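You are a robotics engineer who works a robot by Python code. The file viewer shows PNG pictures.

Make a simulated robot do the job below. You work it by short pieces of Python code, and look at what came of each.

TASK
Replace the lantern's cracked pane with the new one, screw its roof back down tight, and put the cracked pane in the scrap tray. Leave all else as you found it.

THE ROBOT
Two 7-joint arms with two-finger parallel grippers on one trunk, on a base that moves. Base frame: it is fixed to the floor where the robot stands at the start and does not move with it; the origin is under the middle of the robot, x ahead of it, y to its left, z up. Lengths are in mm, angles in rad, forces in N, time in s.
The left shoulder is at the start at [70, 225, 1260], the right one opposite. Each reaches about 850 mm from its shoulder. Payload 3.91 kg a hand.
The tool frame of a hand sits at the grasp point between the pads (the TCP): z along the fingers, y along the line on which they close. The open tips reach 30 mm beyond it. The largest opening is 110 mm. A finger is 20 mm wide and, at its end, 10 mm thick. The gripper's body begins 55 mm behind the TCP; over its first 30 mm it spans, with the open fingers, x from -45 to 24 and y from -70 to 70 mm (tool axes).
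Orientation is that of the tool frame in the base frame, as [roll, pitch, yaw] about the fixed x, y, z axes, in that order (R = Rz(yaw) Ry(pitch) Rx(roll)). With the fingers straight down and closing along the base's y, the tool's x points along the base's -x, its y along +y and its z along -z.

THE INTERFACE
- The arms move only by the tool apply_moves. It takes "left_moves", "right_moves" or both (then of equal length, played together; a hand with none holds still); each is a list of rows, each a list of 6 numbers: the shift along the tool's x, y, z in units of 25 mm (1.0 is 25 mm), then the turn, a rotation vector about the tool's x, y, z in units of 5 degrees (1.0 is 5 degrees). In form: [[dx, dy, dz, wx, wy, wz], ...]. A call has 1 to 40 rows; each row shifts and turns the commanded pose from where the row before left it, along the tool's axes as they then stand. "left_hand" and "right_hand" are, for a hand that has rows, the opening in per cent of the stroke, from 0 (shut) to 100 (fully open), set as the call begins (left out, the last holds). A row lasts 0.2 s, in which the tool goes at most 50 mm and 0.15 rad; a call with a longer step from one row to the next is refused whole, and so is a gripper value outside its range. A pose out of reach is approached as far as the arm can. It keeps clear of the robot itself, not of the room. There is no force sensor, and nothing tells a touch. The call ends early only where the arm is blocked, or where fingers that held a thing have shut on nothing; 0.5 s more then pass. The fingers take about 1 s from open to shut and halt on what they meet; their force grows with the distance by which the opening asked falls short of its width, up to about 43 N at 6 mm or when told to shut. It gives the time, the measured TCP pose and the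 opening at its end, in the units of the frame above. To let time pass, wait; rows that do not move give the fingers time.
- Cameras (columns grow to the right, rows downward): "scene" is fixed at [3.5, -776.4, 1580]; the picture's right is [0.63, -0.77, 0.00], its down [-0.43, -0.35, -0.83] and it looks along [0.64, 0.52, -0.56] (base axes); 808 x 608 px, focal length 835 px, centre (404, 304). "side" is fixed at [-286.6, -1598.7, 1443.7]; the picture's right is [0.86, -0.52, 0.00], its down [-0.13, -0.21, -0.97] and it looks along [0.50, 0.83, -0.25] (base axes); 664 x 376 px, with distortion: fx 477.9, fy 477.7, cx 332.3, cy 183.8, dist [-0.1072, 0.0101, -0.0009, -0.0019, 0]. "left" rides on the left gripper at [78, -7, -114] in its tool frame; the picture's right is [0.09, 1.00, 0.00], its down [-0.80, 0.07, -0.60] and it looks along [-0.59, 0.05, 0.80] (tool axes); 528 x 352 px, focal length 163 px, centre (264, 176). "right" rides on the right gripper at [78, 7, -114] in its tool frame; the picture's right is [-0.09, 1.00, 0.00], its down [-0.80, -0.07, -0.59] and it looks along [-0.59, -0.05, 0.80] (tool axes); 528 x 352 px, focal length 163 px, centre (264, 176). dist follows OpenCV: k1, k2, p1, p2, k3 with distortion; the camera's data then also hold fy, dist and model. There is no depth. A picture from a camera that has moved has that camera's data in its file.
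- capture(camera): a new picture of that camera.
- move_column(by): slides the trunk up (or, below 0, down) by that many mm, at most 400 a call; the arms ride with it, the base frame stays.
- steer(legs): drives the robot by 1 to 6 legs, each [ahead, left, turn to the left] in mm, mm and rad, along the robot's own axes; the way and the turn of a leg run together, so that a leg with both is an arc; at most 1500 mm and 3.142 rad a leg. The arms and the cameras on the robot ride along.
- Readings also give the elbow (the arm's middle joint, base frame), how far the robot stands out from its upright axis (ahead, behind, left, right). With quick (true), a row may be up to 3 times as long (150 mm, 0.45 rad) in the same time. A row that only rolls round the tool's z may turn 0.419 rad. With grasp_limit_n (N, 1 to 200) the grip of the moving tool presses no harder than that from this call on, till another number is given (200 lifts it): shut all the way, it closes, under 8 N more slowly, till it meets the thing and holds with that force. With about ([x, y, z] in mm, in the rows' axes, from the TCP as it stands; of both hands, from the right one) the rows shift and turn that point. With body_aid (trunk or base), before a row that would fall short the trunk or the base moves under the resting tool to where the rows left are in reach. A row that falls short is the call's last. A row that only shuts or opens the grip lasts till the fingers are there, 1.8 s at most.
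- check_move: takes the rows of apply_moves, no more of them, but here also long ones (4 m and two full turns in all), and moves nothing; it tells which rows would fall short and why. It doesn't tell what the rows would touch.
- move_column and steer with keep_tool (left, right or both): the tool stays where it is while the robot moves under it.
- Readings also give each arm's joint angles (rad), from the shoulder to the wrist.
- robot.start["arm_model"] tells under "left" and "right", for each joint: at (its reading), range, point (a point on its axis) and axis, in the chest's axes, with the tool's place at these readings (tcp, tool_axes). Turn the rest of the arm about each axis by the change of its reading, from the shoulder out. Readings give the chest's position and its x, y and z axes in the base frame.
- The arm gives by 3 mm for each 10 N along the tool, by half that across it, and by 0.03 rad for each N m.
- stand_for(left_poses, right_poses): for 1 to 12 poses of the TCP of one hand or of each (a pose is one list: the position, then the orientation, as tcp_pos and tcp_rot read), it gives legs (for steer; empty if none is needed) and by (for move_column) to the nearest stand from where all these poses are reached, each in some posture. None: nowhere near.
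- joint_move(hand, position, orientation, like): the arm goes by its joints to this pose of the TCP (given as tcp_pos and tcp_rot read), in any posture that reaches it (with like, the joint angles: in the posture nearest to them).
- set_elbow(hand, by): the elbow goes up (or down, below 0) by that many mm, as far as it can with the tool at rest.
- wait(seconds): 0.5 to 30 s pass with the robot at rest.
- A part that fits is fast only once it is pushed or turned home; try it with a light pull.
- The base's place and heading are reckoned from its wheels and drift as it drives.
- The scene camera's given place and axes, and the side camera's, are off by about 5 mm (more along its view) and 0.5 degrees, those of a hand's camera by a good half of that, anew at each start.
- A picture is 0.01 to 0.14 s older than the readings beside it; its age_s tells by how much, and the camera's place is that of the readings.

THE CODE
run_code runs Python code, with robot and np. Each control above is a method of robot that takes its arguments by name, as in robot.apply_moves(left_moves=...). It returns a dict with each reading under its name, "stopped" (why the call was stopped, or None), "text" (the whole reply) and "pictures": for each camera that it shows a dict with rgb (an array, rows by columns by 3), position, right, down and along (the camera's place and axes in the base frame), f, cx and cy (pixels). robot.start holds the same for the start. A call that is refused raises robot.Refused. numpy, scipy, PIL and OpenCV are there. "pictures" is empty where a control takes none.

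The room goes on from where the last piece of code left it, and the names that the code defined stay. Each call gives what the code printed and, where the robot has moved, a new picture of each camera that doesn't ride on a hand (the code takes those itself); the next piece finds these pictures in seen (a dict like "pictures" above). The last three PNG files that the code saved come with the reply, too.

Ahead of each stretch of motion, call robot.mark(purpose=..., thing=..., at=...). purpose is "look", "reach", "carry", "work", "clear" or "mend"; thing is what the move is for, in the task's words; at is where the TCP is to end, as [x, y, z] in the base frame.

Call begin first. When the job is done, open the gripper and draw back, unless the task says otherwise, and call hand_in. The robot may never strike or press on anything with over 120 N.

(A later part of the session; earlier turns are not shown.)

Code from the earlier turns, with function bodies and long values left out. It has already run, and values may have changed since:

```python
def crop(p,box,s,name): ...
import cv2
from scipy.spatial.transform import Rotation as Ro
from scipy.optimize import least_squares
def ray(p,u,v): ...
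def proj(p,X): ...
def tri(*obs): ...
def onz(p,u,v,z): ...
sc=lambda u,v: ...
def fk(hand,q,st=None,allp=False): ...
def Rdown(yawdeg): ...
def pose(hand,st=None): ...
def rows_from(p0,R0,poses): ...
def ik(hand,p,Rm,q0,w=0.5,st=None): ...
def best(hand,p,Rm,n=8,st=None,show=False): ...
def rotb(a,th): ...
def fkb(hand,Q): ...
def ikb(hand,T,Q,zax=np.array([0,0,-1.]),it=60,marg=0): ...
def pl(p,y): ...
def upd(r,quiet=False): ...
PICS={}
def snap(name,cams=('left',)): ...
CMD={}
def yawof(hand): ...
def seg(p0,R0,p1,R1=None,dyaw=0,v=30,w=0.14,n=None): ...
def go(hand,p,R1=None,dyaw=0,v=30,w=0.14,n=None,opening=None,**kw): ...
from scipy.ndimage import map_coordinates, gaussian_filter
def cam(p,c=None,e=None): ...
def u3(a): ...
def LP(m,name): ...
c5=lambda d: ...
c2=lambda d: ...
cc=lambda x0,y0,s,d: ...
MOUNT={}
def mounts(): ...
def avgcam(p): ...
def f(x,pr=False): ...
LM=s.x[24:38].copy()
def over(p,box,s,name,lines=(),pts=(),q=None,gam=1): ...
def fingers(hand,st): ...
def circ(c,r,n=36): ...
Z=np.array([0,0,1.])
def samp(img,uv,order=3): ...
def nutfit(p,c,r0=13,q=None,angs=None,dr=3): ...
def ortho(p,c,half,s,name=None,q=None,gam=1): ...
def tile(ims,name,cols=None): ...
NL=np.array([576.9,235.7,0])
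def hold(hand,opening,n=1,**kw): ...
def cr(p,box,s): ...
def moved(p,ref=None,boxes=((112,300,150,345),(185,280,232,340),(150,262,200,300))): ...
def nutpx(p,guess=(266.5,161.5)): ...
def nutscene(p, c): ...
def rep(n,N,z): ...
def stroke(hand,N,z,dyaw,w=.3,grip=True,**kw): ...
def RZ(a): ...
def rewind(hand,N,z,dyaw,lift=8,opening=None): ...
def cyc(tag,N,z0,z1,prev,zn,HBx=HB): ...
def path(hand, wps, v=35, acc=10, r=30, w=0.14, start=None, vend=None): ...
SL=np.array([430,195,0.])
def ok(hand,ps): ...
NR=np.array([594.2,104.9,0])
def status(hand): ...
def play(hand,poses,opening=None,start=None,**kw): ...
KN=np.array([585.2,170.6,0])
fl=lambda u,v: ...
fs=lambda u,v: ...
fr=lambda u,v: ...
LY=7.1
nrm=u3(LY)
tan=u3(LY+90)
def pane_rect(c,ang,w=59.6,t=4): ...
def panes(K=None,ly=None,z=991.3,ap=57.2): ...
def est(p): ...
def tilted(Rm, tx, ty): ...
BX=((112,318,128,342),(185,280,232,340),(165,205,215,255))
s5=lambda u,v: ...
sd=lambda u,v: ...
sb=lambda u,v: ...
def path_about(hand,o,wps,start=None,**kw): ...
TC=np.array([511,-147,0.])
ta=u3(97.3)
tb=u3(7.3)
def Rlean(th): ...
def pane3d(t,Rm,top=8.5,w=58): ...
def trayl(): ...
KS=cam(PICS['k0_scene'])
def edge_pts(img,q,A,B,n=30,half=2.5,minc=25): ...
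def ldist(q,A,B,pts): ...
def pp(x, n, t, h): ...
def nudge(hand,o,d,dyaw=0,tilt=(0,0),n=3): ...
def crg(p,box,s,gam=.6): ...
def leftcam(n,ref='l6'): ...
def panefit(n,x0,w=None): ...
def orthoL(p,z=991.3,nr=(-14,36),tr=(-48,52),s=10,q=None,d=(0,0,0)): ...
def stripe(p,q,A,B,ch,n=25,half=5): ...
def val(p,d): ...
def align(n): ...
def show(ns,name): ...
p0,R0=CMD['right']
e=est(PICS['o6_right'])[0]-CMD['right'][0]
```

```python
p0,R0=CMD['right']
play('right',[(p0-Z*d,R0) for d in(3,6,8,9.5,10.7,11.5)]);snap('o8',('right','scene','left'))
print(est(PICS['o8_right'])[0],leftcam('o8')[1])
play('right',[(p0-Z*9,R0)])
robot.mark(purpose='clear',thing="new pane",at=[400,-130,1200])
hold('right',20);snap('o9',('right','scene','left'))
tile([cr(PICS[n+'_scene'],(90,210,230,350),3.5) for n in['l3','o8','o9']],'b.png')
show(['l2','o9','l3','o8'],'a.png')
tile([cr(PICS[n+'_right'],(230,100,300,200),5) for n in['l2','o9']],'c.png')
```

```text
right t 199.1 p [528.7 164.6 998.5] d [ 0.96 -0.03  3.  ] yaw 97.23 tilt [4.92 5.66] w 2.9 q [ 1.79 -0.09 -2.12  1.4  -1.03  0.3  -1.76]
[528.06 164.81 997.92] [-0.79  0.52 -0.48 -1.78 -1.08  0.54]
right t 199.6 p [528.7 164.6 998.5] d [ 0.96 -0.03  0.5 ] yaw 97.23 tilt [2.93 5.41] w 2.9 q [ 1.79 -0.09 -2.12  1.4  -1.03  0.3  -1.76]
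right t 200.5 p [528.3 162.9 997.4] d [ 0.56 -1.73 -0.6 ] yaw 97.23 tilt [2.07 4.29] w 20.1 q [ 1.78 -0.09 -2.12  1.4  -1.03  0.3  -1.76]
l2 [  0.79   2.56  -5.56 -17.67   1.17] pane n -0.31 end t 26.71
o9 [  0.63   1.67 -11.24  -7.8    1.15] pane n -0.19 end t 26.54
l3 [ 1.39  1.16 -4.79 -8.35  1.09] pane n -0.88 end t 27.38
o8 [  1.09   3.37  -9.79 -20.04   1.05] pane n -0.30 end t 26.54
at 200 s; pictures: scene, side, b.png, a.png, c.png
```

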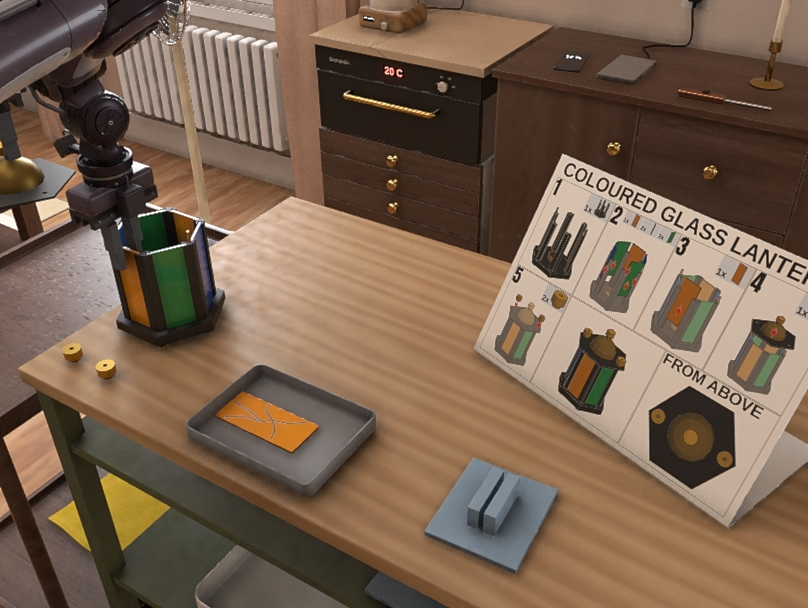

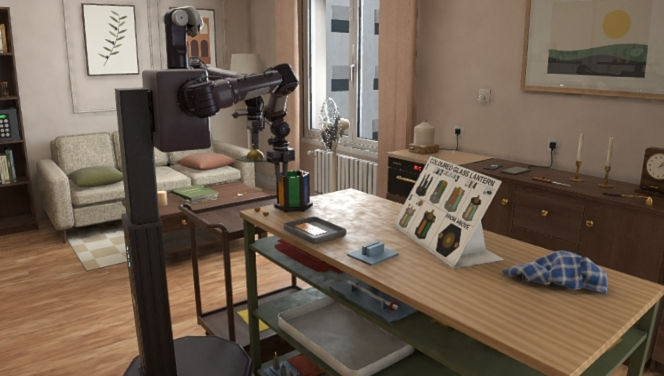

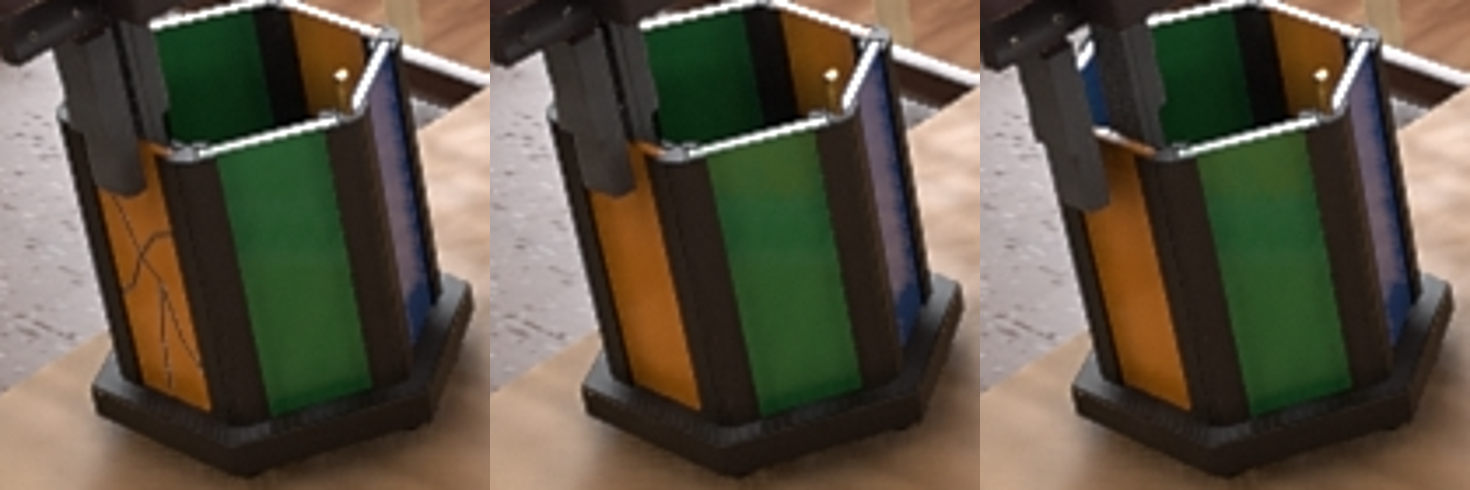

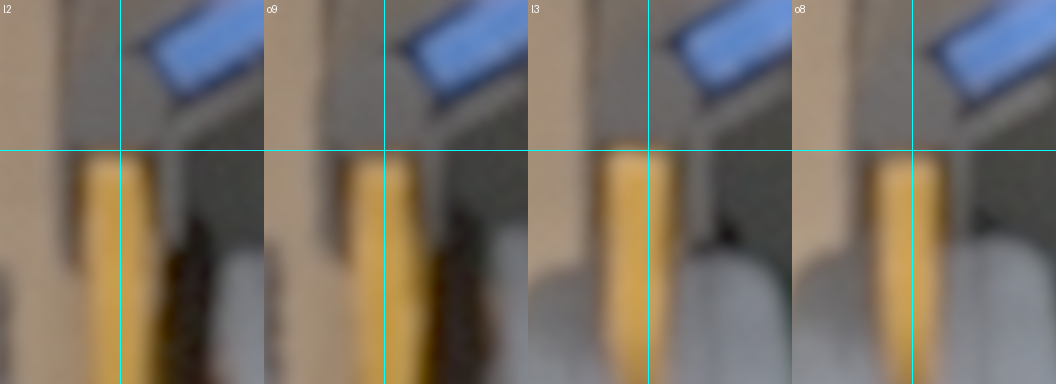

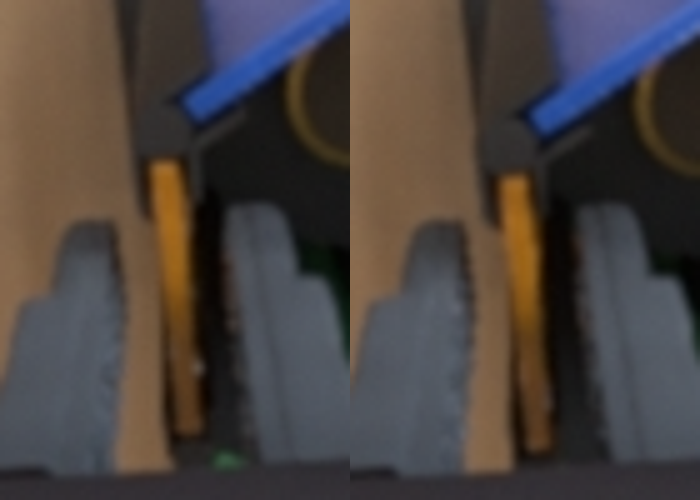

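```python
PK=np.array([410,-10,1280.])
q,e=ik('right',PK,Rdown(110),np.array([2.4,.4,-1.8,1.9,-1.3,.7,-2.0]));print(q,e,proj(KS,np.r_[fk('right',q,allp=True)[2][3:],[PK-Z*30]]))
p0,R0=CMD['right']
ps=path('right',[(p0+Z*75,),(PK,Rdown(110))],v=42,acc=10,r=35)
k=next(i for i,(p,_) in enumerate(ps) if p[2]>1035)+1;print(k,ps[k-1][0])
if ok('right',ps):
    robot.mark(purpose='clear',thing="new pane",at=[float(x) for x in PK])
    play('right',ps[:k]);snap('p0',('right',));play('right',ps[k:],opening=110);snap('p1',('right','left','scene'))
    tile([cr(PICS[n+'_left'],(80,100,210,210),5) for n in['k0','p1']],'a.png')
    tile([cr(PICS[n+'_scene'],(100,200,230,345),5) for n in['k0','p1']],'b.png')
    tile([cr(PICS[n+'_left'],(174,40,354,200),3.5) for n in['j4','p1']],'c.png')
    print(moved(PICS['p1_left'],PICS['k0_left'],((200,60,320,160),)),moved(PICS['p1_left'],PICS['j4_left'],((232,98,302,150),)))
```

```text
[ 2.48  0.62 -1.82  2.15 -1.43  0.78 -2.  ] 0.00048630233096486254 [[  47.53 -172.03]
 [ -65.51 -176.67]
 [  17.71 -110.16]
 [  34.58  -42.61]
 [  77.65  129.97]]
3 [ 526.91  163.4  1054.45]
13 every row is in reach
right t 201.6 p [ 528.7  163.3 1052.9] d [ 1.79 -0.1  -1.55] yaw 97.23 tilt [1.94 5.29] w 20.1 q [ 1.91 -0.06 -2.07  1.47 -1.08  0.38 -1.73]
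right t 204.1 p [ 407.   -11.4 1278.9] d [-3.  -1.4 -1.1] yaw 109.89 tilt [8.76 1.04] w 109.8 q [ 2.62  0.62 -1.94  2.2  -1.3   0.82 -1.95]
[ 0.07 -0.02] [-0.08  0.17]
at 204 s; pictures: scene, side, a.png, b.png, c.png
```

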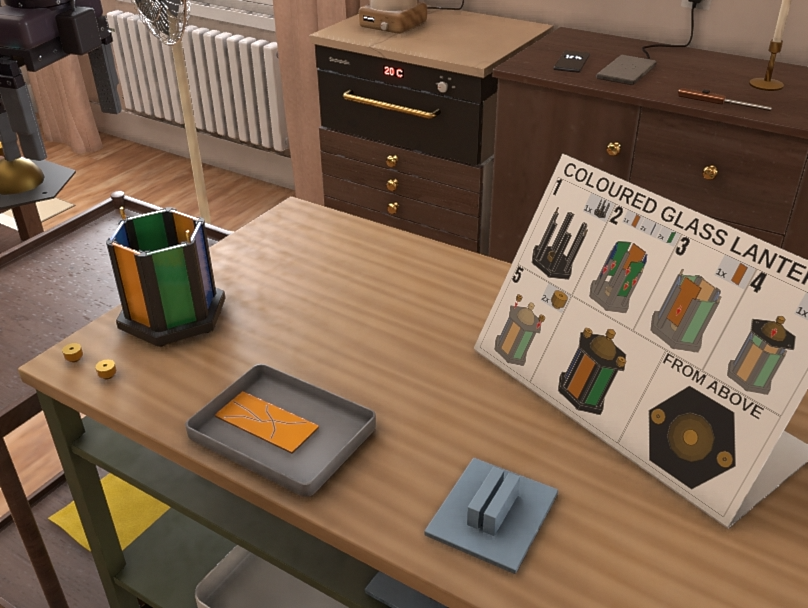

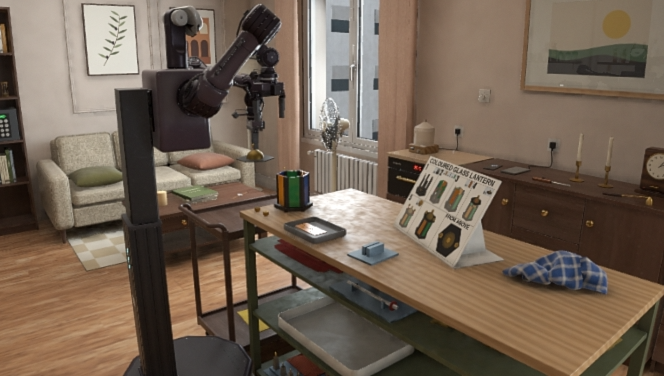

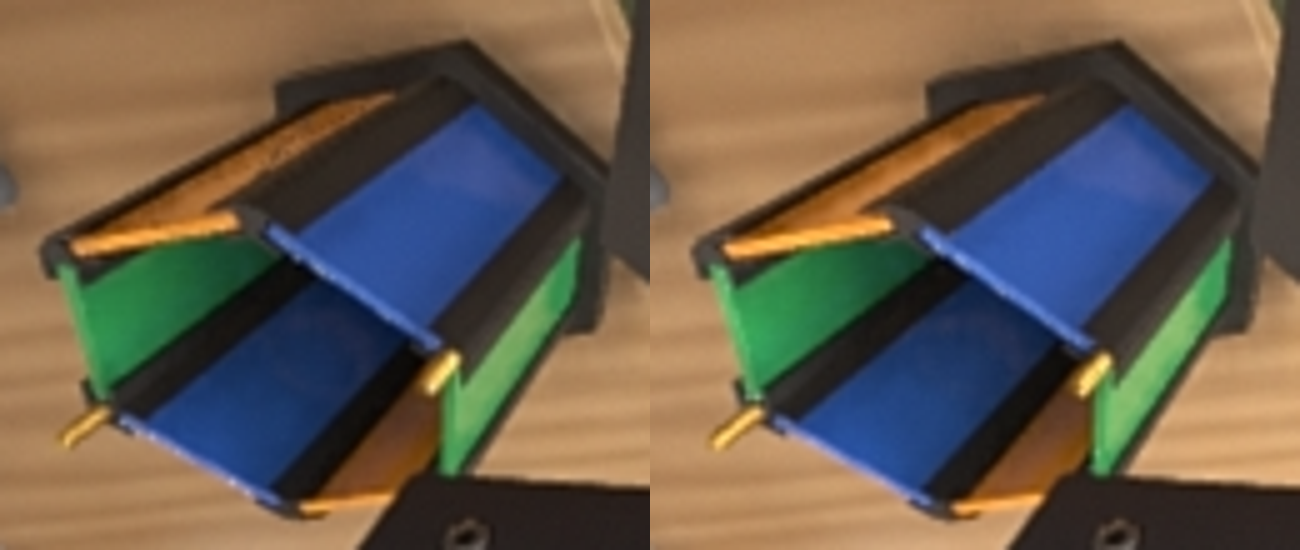

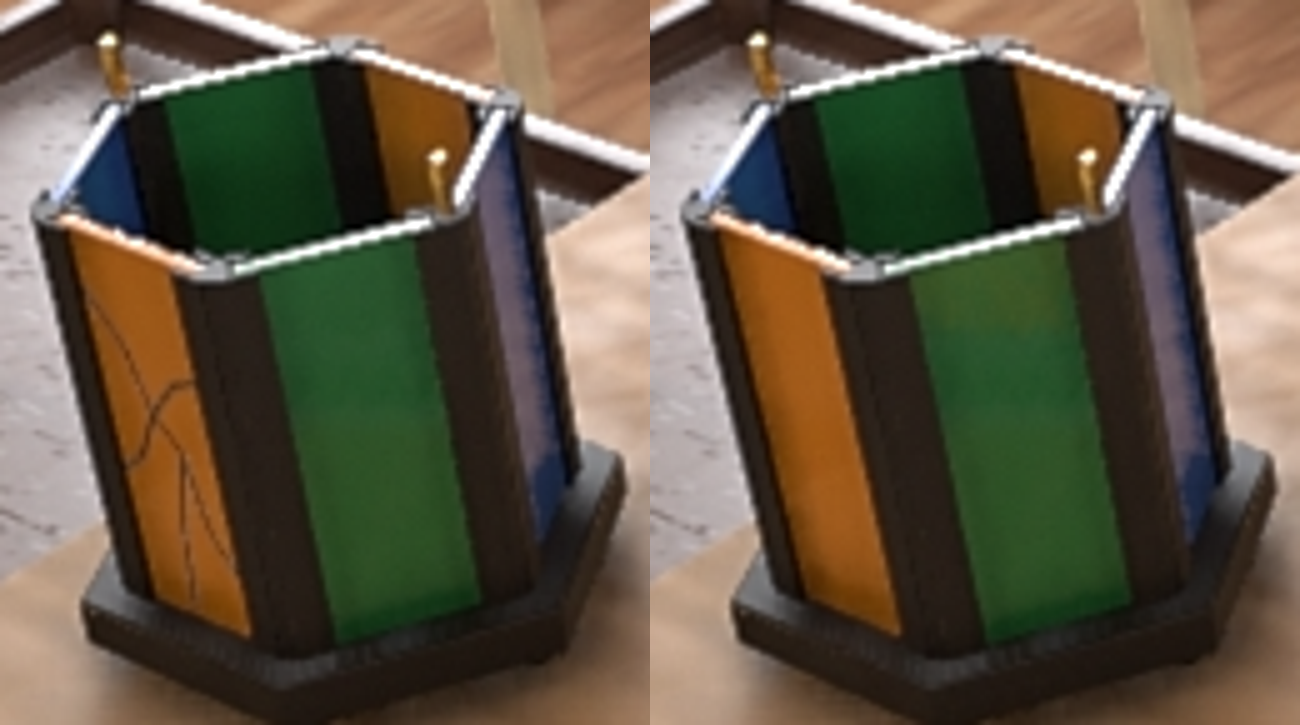

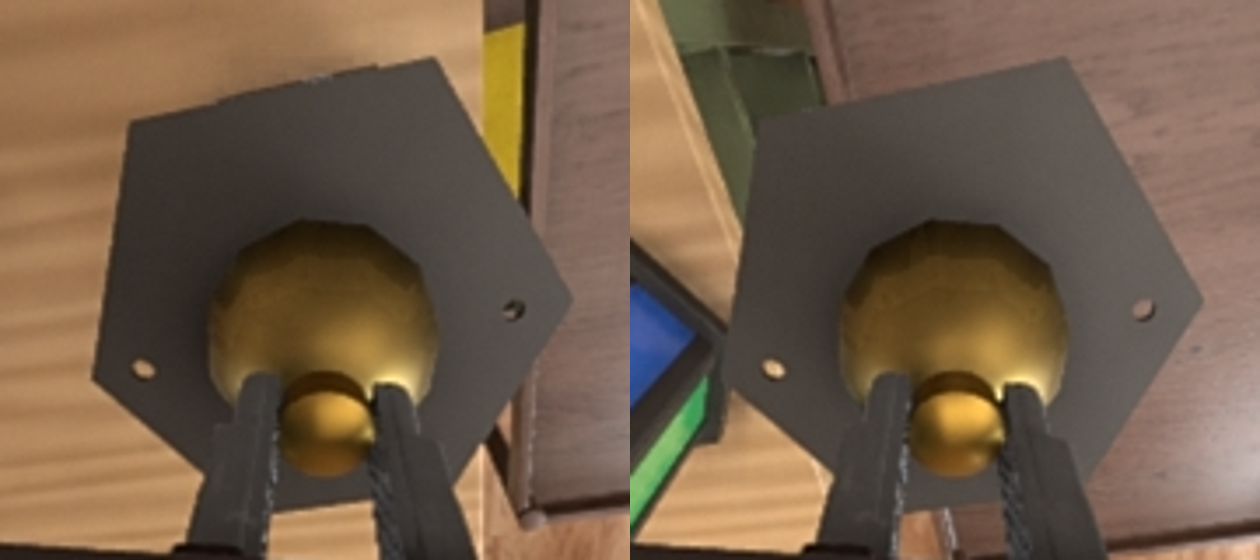

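```python
robot.mark(purpose='carry',thing="lantern's roof, back on to its studs",at=[585.5,170.6,1069])
ps=path('left',[(KN+Z*1106,),(KN+Z*1092,)],v=30,acc=7,r=12)
if ok('left',ps):
    play('left',ps);snap('q0',('left','scene','right','side'))
    tile([cr(PICS[n+'_left'],(174,40,354,200),3) for n in['j4','q0','j3']],'a.png')
    tile([cr(PICS[n+'_scene'],(85,160,225,280),3.7) for n in['j4','q0','j3']],'b.png')
    print(proj(cam(avgcam(PICS['p1_right'])),np.array([NL+Z*1009,NR+Z*1009,KN+Z*1000])))
    tile([cr(PICS[n+'_right'],(250,0,528,130),4) for n in['p1','q0']],'c.png',1)
    for n in['j1','j2','j3','j4','q0']: t,Rm=est(PICS[n+'_left']);print(n,t,Rm[:2,2]*1000,np.degrees(np.arctan2(Rm[1,0],Rm[0,0])))
```

```text
13 every row is in reach
left t 207.7 p [ 585.6  169.6 1093.4] d [ 0.4 -1.   1.4] yaw 172.23 tilt [-2.89  0.99] w 24.6 q [ 1.92  0.28 -2.02  1.49 -1.25  0.37  2.63]
[[418.29 -45.09]
 [371.48  63.5 ]
 [388.27  17.51]]
j1 [ 585.83  171.67 1069.48] [-3.39  1.62] 171.81839544002042
j2 [ 586.93  170.34 1069.86] [-3.13  1.8 ] 172.26785705585357
j3 [ 586.88  171.55 1079.63] [-3.72 -0.04] 172.2986440241802
j4 [ 585.71  170.09 1098.2 ] [-3.42  0.37] 172.21765797417243
q0 [ 584.99  169.56 1094.04] [-3.39  1.43] 172.238617256399
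at 208 s; pictures: scene, side, a.png, b.png, c.png
```

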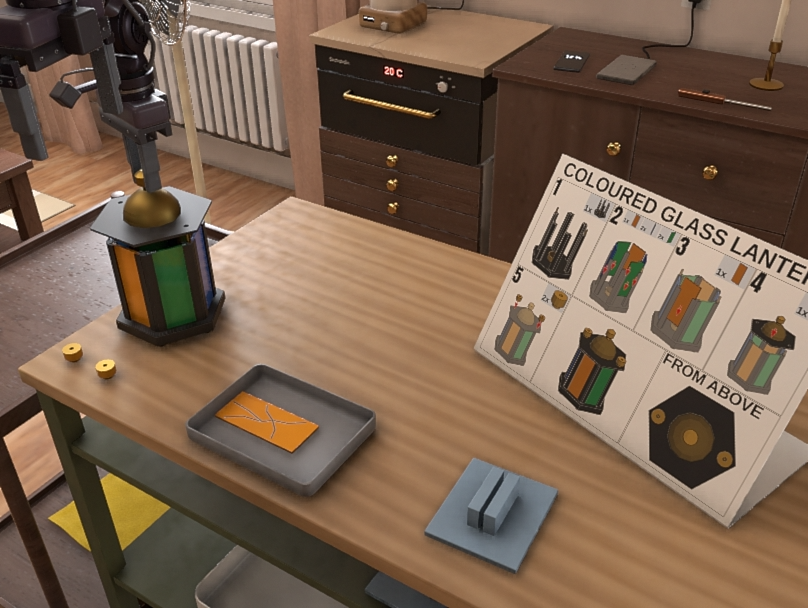

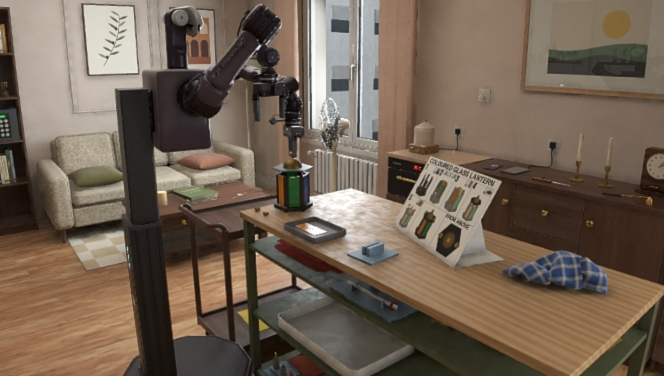

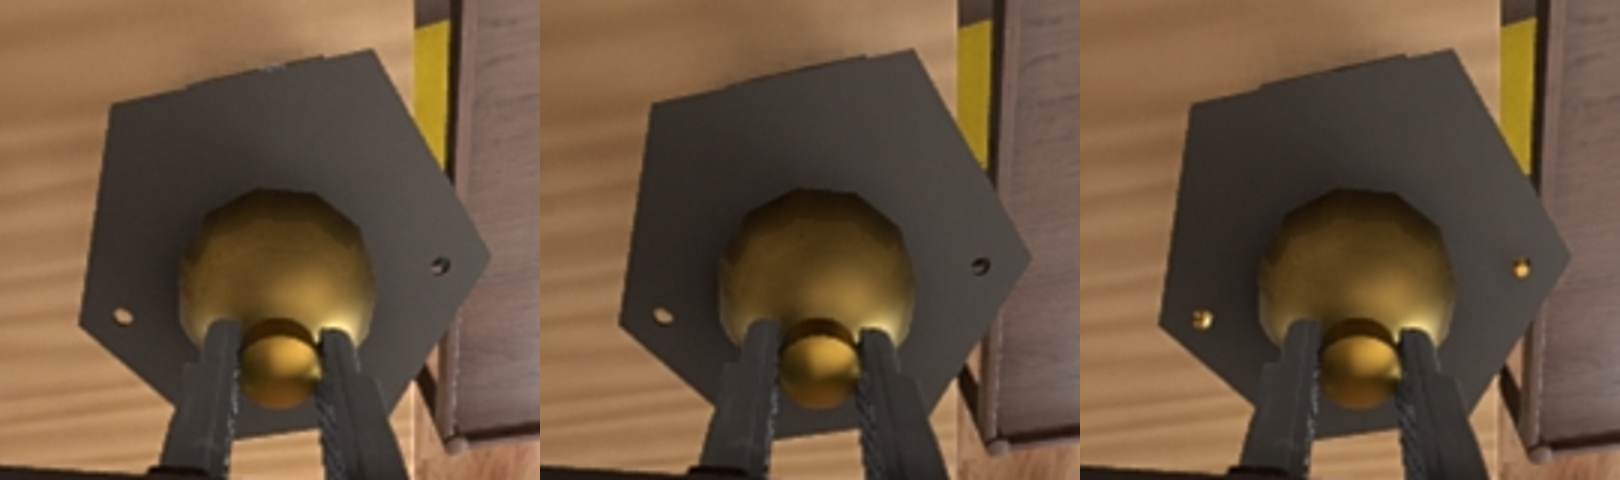

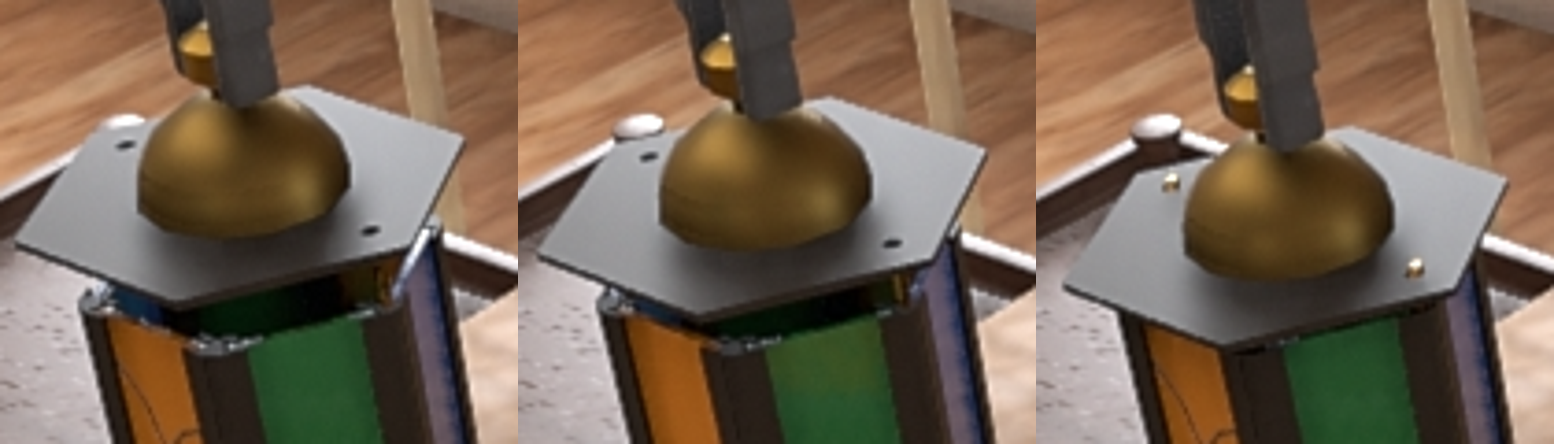

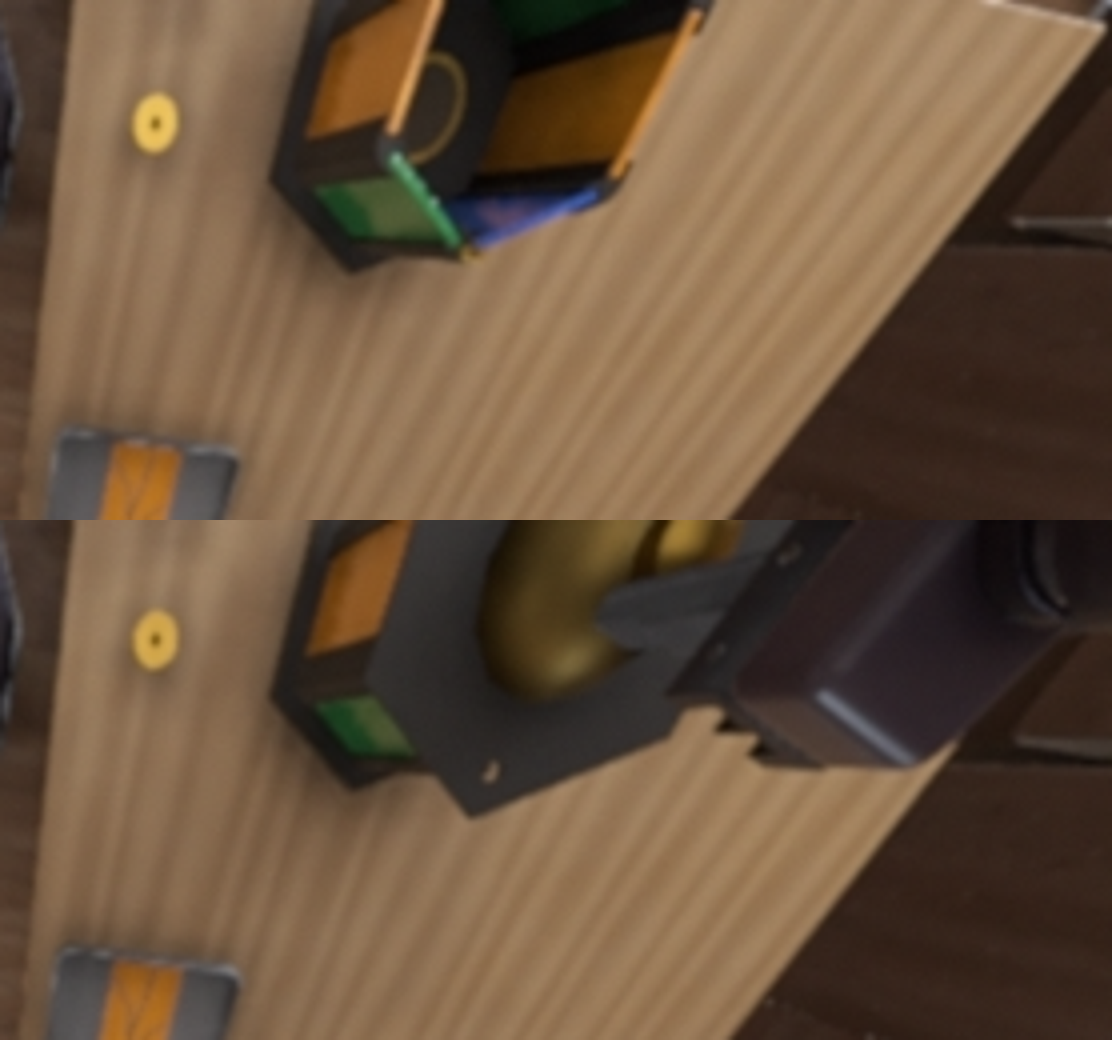

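```python
def gray(p): 
    g=cv2.cvtColor(p['rgb'],cv2.COLOR_RGB2GRAY).astype(float);g=np.log(g+12);g=g-gaussian_filter(g,8);return np.clip(128+g*130,0,255).astype(np.uint8)
REFP=PICS['j3_left'];QR=cam(avgcam(REFP));TR,RR=est(REFP)
mask=np.full((352,528),255,np.uint8)
cv2.fillPoly(mask,[np.array([[203,68],[302,48],[346,125],[318,175],[325,200],[385,200],[450,300],[450,352],[80,352],[85,290],[150,185],[215,185],[220,170],[192,152]])],0)
mask[:8]=0;mask[-8:]=0;mask[:,:8]=0;mask[:,-8:]=0
cv2.fillPoly(mask,[proj(QR,np.array([TC+a*ta+b*tb+Z*850 for a,b in[(105,45),(105,-45),(-60,-45),(-60,45)]])).astype(np.int32)],0)
F0=cv2.goodFeaturesToTrack(gray(REFP),200,.04,7,mask=mask)
def track(p):
    a,st,_=cv2.calcOpticalFlowPyrLK(gray(REFP),gray(p),F0,None,winSize=(11,11),maxLevel=2);b,st2,_=cv2.calcOpticalFlowPyrLK(gray(p),gray(REFP),a,None,winSize=(11,11),maxLevel=2)
    return a.reshape(-1,2)+.5,(st.ravel()>0)&(np.linalg.norm(b-F0,axis=2).ravel()<.3)
def rigid(e,X,c): return c+e[:3]+(X-c)@Ro.from_rotvec(e[3:]/1000).as_matrix().T
RC=KN+Z*1005
def rcam(e):
    q=dict(QR);q['position']=rigid(e,QR['position'],RC);M=Ro.from_rotvec(e[3:]/1000).as_matrix()
    for k in('right','down','along'): q[k]=M@QR[k]
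    return q
HX=np.array([RC+85.4*u3(LY+a) for a in range(30,391,60)])
SE=[(1,.25,.95),(2,.05,.95),(3,.05,.95),(4,.05,.95),(5,.05,.85)]
def roofedges(n,e):
    x=np.array(e,float)
    for half in(2,1.2,1.2):
        H=rigid(x,HX,RC);E=[edge_pts(PICS[n+'_scene']['rgb'],KS,H[i]+(H[i+1]-H[i])*a,H[i]+(H[i+1]-H[i])*b,40,half,8) for i,a,b in SE]
        def f(y):
            H=rigid(y,HX,RC);return np.concatenate([ldist(KS,H[i],H[i+1],e_) for (i,a,b),e_ in zip(SE,E) if len(e_)]+[(y[2:3]-e[2])*10,y[3:5]/3])
        x=least_squares(f,x,loss='soft_l1',f_scale=.2).x
    return x,E
def roofBA(ns):
    T=[track(PICS[n+'_left']) for n in ns];g=np.all([t[1] for t in T],0);uv0=F0.reshape(-1,2)[g]+.5
    Dv=np.array([ray(QR,*u)[1] for u in uv0]);o=QR['position']
    Xt=np.array([onz(QR,*u,852) for u in uv0]);rel=Xt-LP(LM,'T1');ont=(rel@u3(7)>15)&(rel@u3(7)<330)&(rel@u3(97)<-15)&(rel@u3(97)>-500)&(Dv[:,2]<0)
    id0=np.where(ont,1000/np.linalg.norm(Xt-o,axis=1),1.);sd=np.where(ont,id0*.02,1.)
    E0=[]
    for n in ns:
        t,Rm=est(PICS[n+'_left']);M=Rm@RR.T;E0.append(np.r_[t+M@(RC-TR)-RC,Ro.from_matrix(M).as_rotvec()*1000])
    E0=np.array(E0);r3=roofedges('j3',np.zeros(6))[0];rs=[roofedges(n,e*[1,1,1,0,0,1])[0] for n,e in zip(ns,E0)]
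    def f(x):
        E=x[:6*len(ns)].reshape(-1,6);b=x[6*len(ns):6*len(ns)+6];idp=x[6*len(ns)+6:];X=o+Dv*(1000/np.maximum(idp,.05))[:,None]
        r=[((proj(rcam(e),X)-t[0][g])/.12).ravel() for e,t in zip(E,T)]+[(idp-id0)/sd,((E-E0-b)/[.7,.7,.7,2,2,2]).ravel(),b/[.7,.7,.7,2,2,2]]
        for e,r_ in zip(E,rs): r.append((proj(KS,RC+e[:3])-proj(KS,RC)-proj(KS,RC+r_[:3])+proj(KS,RC+r3[:3]))/.06)
        return np.concatenate(r)
    s=least_squares(f,np.r_[E0.ravel(),np.zeros(6),id0],loss='cauchy',f_scale=1.5,max_nfev=40)
    print(g.sum(),ont.sum(),'j3 scene',r3)
    for i,n in enumerate(ns): print(n,'BA',s.x[6*i:6*i+6],'kin',E0[i],'scene',rs[i]-r3)
    return s.x[:6*len(ns)].reshape(-1,6)
Eq=roofBA(['j2','j4','q0'])
print('seated, screwed',roofedges('g1',[0,0,-10,0,0,0])[0],roofedges('j0',[0,0,-10,0,0,0])[0],roofedges('j2',[0,0,-10,0,0,0])[0])
tile([cr(PICS[n+'_left'],b,16) for b in[(205,137,225,157),(311,119,331,139)] for n in['j1','j2','j3','j4']],'a.png',4)
```

```text
105 1 j3 scene [-0.61  1.16  0.01  8.45 -1.49 -0.24]
j2 BA [ 0.3  -0.34 -9.95  2.24  0.33  0.02] kin [ 0.09 -1.07 -9.77  1.84 -0.59 -0.54] scene [ 0.1  -0.68 -9.77  0.74 -1.02 -3.63]
j4 BA [-0.96 -0.59 19.   -0.27  0.14  0.15] kin [-1.15 -1.43 18.57  0.41 -0.3  -1.42] scene [-0.37 -0.21 18.57  0.61  0.27 -8.18]
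q0 BA [-0.73 -1.49 13.91  0.53  0.3   0.17] kin [-1.86 -1.88 14.41  1.46 -0.33 -1.05] scene [-1.   -2.48 14.41  2.37  0.44 -5.38]
seated, screwed [-0.07  0.46 -9.99  8.55 -0.97  4.43] [-0.2   1.48 -9.99  9.28 -2.31  0.42] [-0.28  0.85 -9.99  9.64 -2.58 -3.92]
at 208 s; pictures: a.png
```

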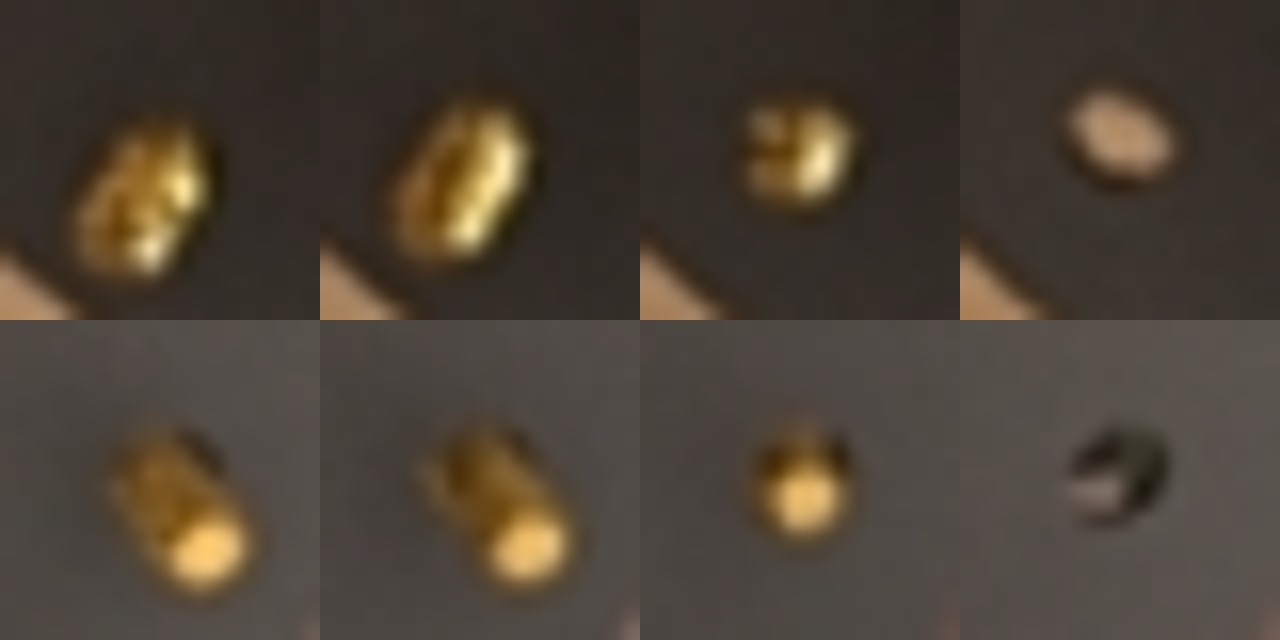

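```python
p0,R0=CMD['left']
play('left',[(p0+np.array([1.1,.9,0])*a-Z*d,R0) for a,d in[(.7,1.5),(1,3.2),(1,4.5)]]);snap('q1',('left','scene'))
e=roofBA(['j2','j4','q1'])[-1];c=np.array([.4,-.6,0])-e[:3]*[1,1,0];print(c)
if np.linalg.norm(c)<1.3:
    p0,R0=CMD['left']
    play('left',[(p0+c*.8-Z*d,R0) for d in[.5,1.5,3,4.5,6,7.5]]);snap('q2',('left','scene'))
    e2=roofBA(['j2','j4','q2'])[-1];print(moved(PICS['q2_scene'],PICS['j4_scene'],BX[:2]))
    tile([cr(PICS[n+'_left'],b,16) for b in[(205,137,225,157),(311,119,331,139)] for n in['q1','q2','j3']],'a.png',3)
    tile([cr(PICS[n+'_scene'],(85,160,225,280),4) for n in['q2','j3']],'b.png')
```

```text
left t 208.5 p [ 586.   171.8 1086.8] d [-0.3  0.3 -0.7] yaw 172.23 tilt [-4.87  1.26] w 24.6 q [ 1.91  0.28 -2.03  1.48 -1.24  0.36  2.62]
102 1 j3 scene [-0.61  1.16  0.01  8.45 -1.49 -0.24]
j2 BA [ 0.3  -0.31 -9.97  2.04  0.33 -0.01] kin [ 0.09 -1.07 -9.77  1.84 -0.59 -0.54] scene [ 0.1  -0.68 -9.77  0.74 -1.02 -3.63]
j4 BA [-0.82 -0.78 19.01  0.1   0.22  0.17] kin [-1.15 -1.43 18.57  0.41 -0.3  -1.42] scene [-0.37 -0.21 18.57  0.61  0.27 -8.18]
q1 BA [ 0.55 -0.25  9.3   0.52  0.85  0.01] kin [-0.77  0.03  7.82  1.84  0.58 -0.39] scene [ 2.27  2.26  7.82  5.98  0.18 -2.31]
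[-0.15 -0.35  0.  ]
left t 210.1 p [ 586.8  169.7 1080.5] d [ 0.62 -1.52  0.5 ] yaw 172.23 tilt [-2.89  0.99] w 24.6 q [ 1.9   0.27 -2.03  1.48 -1.23  0.35  2.62]
102 1 j3 scene [-0.61  1.16  0.01  8.45 -1.49 -0.24]
j2 BA [ 0.25 -0.33 -9.91  2.34  0.02  0.07] kin [ 0.09 -1.07 -9.77  1.84 -0.59 -0.54] scene [ 0.1  -0.68 -9.77  0.74 -1.02 -3.63]
j4 BA [-0.73 -0.73 18.93 -0.44  0.9   0.05] kin [-1.15 -1.43 18.57  0.41 -0.3  -1.42] scene [-0.37 -0.21 18.57  0.61  0.27 -8.18]
q2 BA [ 0.79 -0.15  0.93  0.96 -0.26  0.05] kin [-0.49 -1.2   1.64  1.93 -0.68 -0.6 ] scene [ 0.16 -1.27  1.64  0.88 -0.81 -3.31]
[-0.    0.02  0.01 -0.01]
at 210 s; pictures: scene, side, a.png, b.png
```

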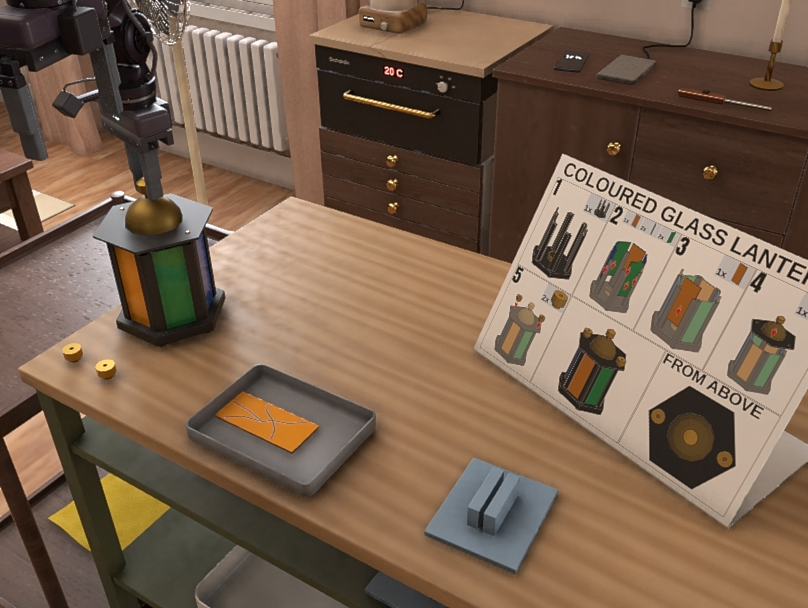

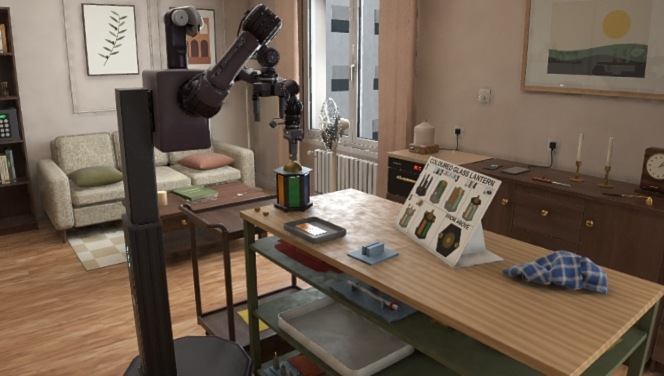

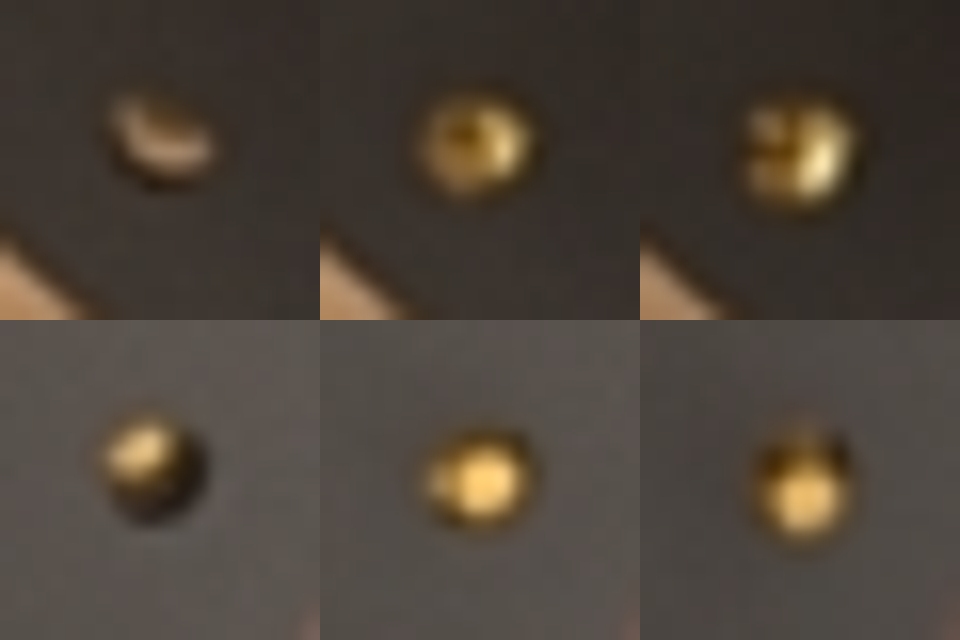

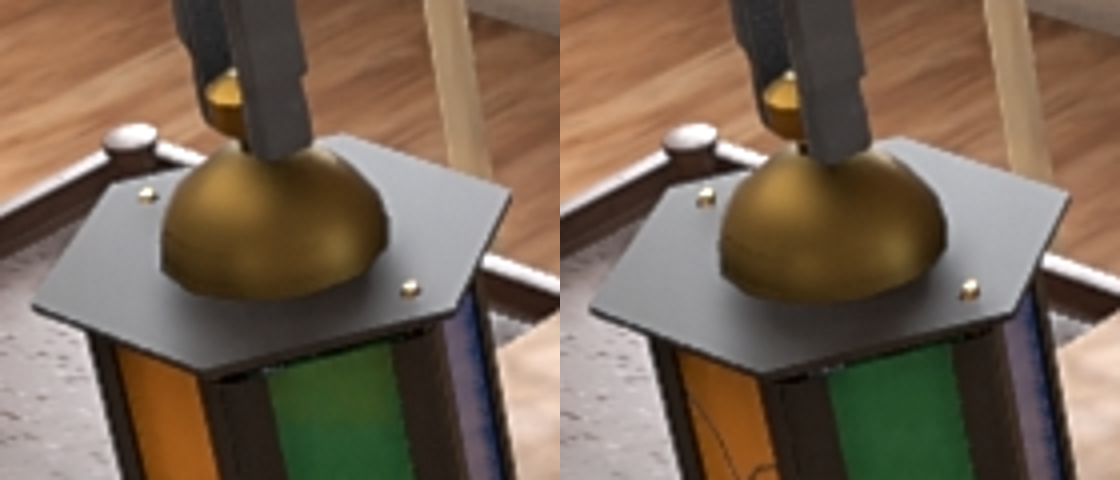

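```python
p0,R0=CMD['left']
play('left',[(p0+np.array([-.4,-.3,0])*min(1,d/8)-Z*d,R0) for d in[2,5.5,8.5,10.5,12,12.8]]);snap('q3',('left','scene'))
e3=roofBA(['j2','j4','q3'])[-1]
if e3[2]<-9.2:
    robot.mark(purpose='clear',thing="lantern's roof",at=[585,170.6,1115])
    hold('left',37)
    robot.mark(purpose='reach',thing="left nut, on the table",at=[430,195.3,878.5])
    CMD['left']=(CMD['left'][0]+[.4,-.2,.3],CMD['left'][1])
    ps=path('left',[(KN+Z*1118,),([505,184,1105],None,-7.1),(SL+Z*1020,),(SL+Z*905,)],r=40,acc=11)
    if ok('left',ps):
        play('left',ps);snap('r0',('left','scene'))
        print(nutfit(PICS['r0_left'],SL+Z*860.3)[0])
        tile([cr(PICS[n+'_scene'],(85,160,225,280),4.5) for n in['i1','r0']],'b.png')
        over(PICS['r0_left'],(224,100,314,190),9,'a.png',[circ(SL+Z*860.3,13)],[SL+Z*860.3])
        print(roofedges('r0',[0,0,-10,0,0,0])[0],moved(PICS['r0_scene'],PICS['f2_scene'],((125,180,178,245),)))
```

```text
left t 211.6 p [ 588.2  170.6 1069. ] d [ 2.42 -0.32  1.8 ] yaw 172.23 tilt [-4.87  1.26] w 24.6 q [ 1.87  0.27 -2.04  1.47 -1.22  0.33  2.62]
103 1 j3 scene [-0.61  1.16  0.01  8.45 -1.49 -0.24]
j2 BA [ 0.32 -0.28 -9.97  2.24  0.4  -0.06] kin [ 0.09 -1.07 -9.77  1.84 -0.59 -0.54] scene [ 0.1  -0.68 -9.77  0.74 -1.02 -3.63]
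j4 BA [-0.81 -0.83 19.02 -0.26  0.15  0.19] kin [-1.15 -1.43 18.57  0.41 -0.3  -1.42] scene [-0.37 -0.21 18.57  0.61  0.27 -8.18]
q3 BA [ 0.32  0.14 -9.97  0.89  1.41  0.23] kin [ 0.52  0.17 -9.94  1.71  0.66 -0.23] scene [ 0.33  0.01 -9.94  1.12 -0.89 -4.3 ]
left t 212.6 p [ 587.4  170.1 1067. ] d [ 1.62 -0.82 -0.2 ] yaw 172.23 tilt [-4.87  1.26] w 36.7 q [ 1.87  0.27 -2.04  1.47 -1.22  0.33  2.62]
14 every row is in reach
left t 215.7 p [429.4 195.3 906. ] d [-0.6  0.3  1. ] yaw 165.01 tilt [1.38 1.28] w 36.7 q [ 1.51  0.46 -2.1   1.89 -1.06 -0.22  2.69]
[12.22 -0.6   1.29]
[-0.13  1.15 -9.99  9.69 -1.78 -4.57] [-0.36 -0.1 ]
at 216 s; pictures: scene, side, b.png, a.png
```

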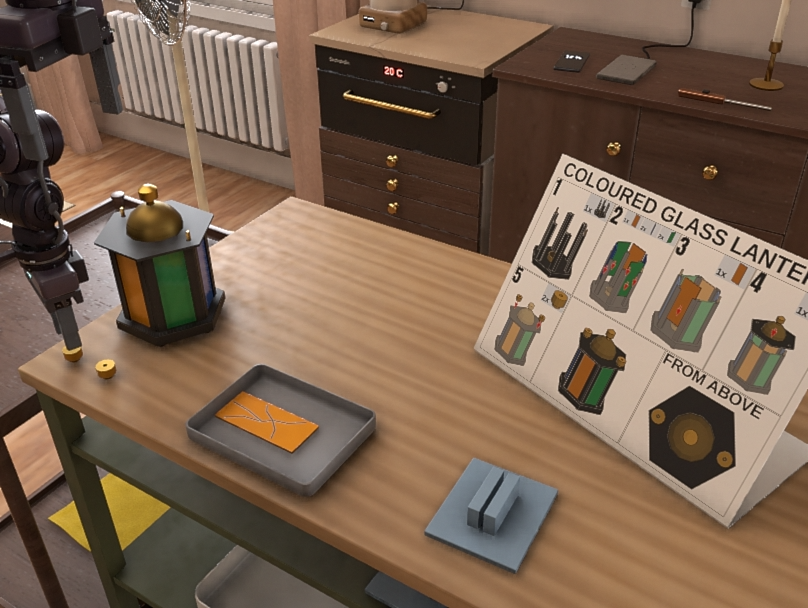

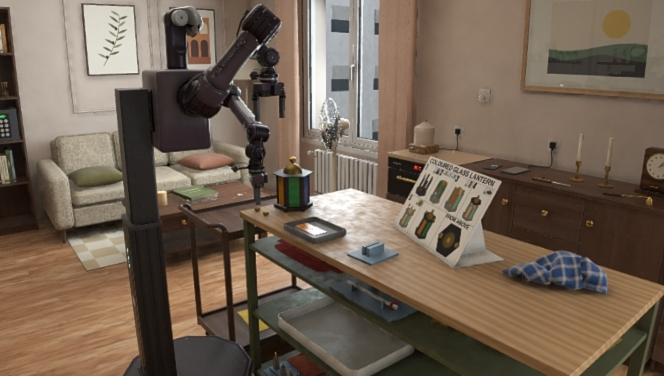

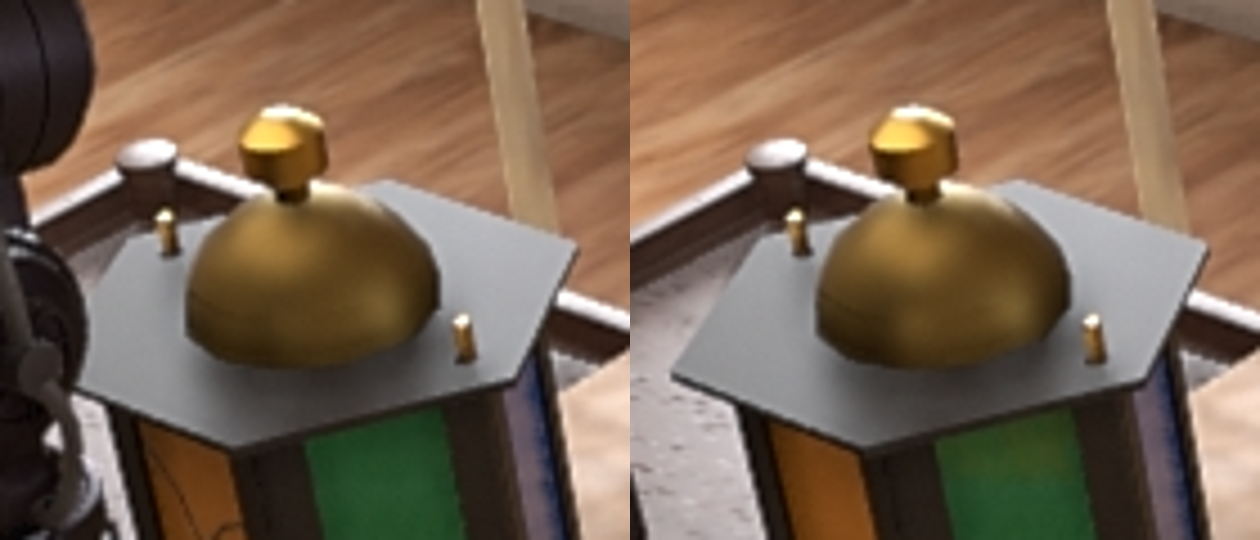

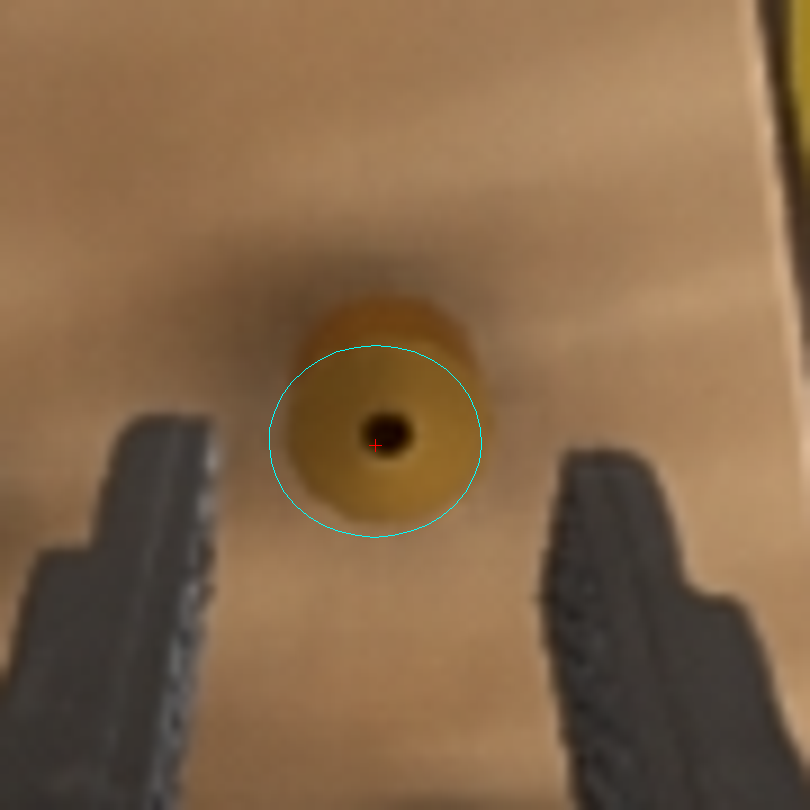

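```python
o_,M_=MOUNT['left'];QT=cam(dict(position=o_,right=M_[:,0],down=M_[:,1],along=M_[:,2],f=162.7,cx=264.,cy=176.,cam='left'))
def holepx(p,guess,r=5.5):
    g=p['rgb'].astype(float)[...,0];c=np.array(guess,float);yy,xx=np.mgrid[:352,:528]+.5
    for k in range(4):
        d=np.hypot(xx-c[0],yy-c[1]);bg=np.median(g[(d>r-1)&(d<r+1.5)]);w=np.clip(bg*.85-g,0,bg*.4)*(d<r);c=np.array([(w*xx).sum(),(w*yy).sum()])/w.sum()
    return c
print(proj(QT,np.array([0,0,20.])))
for n,zt in[('a7',1014.35),('a8',1014.4),('a9',1014.8),('a10',1015.2),('g3',1014.35),('g4',1015.2),('f2',860.3),('f3',860.3),('i1',860.3),('r0',860.3)]:
    p=PICS[n+'_left'];t,Rm=est(p);uv=holepx(p,(267,148.2) if n=='r0' else (266.6,161));print(n,uv,onz(QT,*uv,t[2]-zt))
d=onz(QT,*uv,t[2]-zt);d=Rm@(d*[1,1,0]);print(d)
```

```text
[266.73 161.62]
a7 [266.56 161.79] [-0.88 -0.07 21.11]
a8 [266.57 161.74] [-0.6  -0.08 20.73]
a9 [266.64 162.  ] [-1.47  0.07 21.68]
a10 [266.6  161.71] [-0.63 -0.05 20.85]
g3 [266.41 160.66] [ 0.03 -0.3  21.69]
g4 [266.58 160.59] [-0.   -0.13 21.9 ]
f2 [266.46 161.24] [ 0.78 -0.34 19.36]
f3 [266.34 161.24] [ 0.95 -0.48 19.08]
i1 [266.42 160.89] [ 0.87 -0.39 19.85]
r0 [266.71 148.14] [ 0.91  0.2  46.7 ]
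[-0.83  0.43 -0.  ]
at 216 s; pictures: none, as the robot has not moved
```

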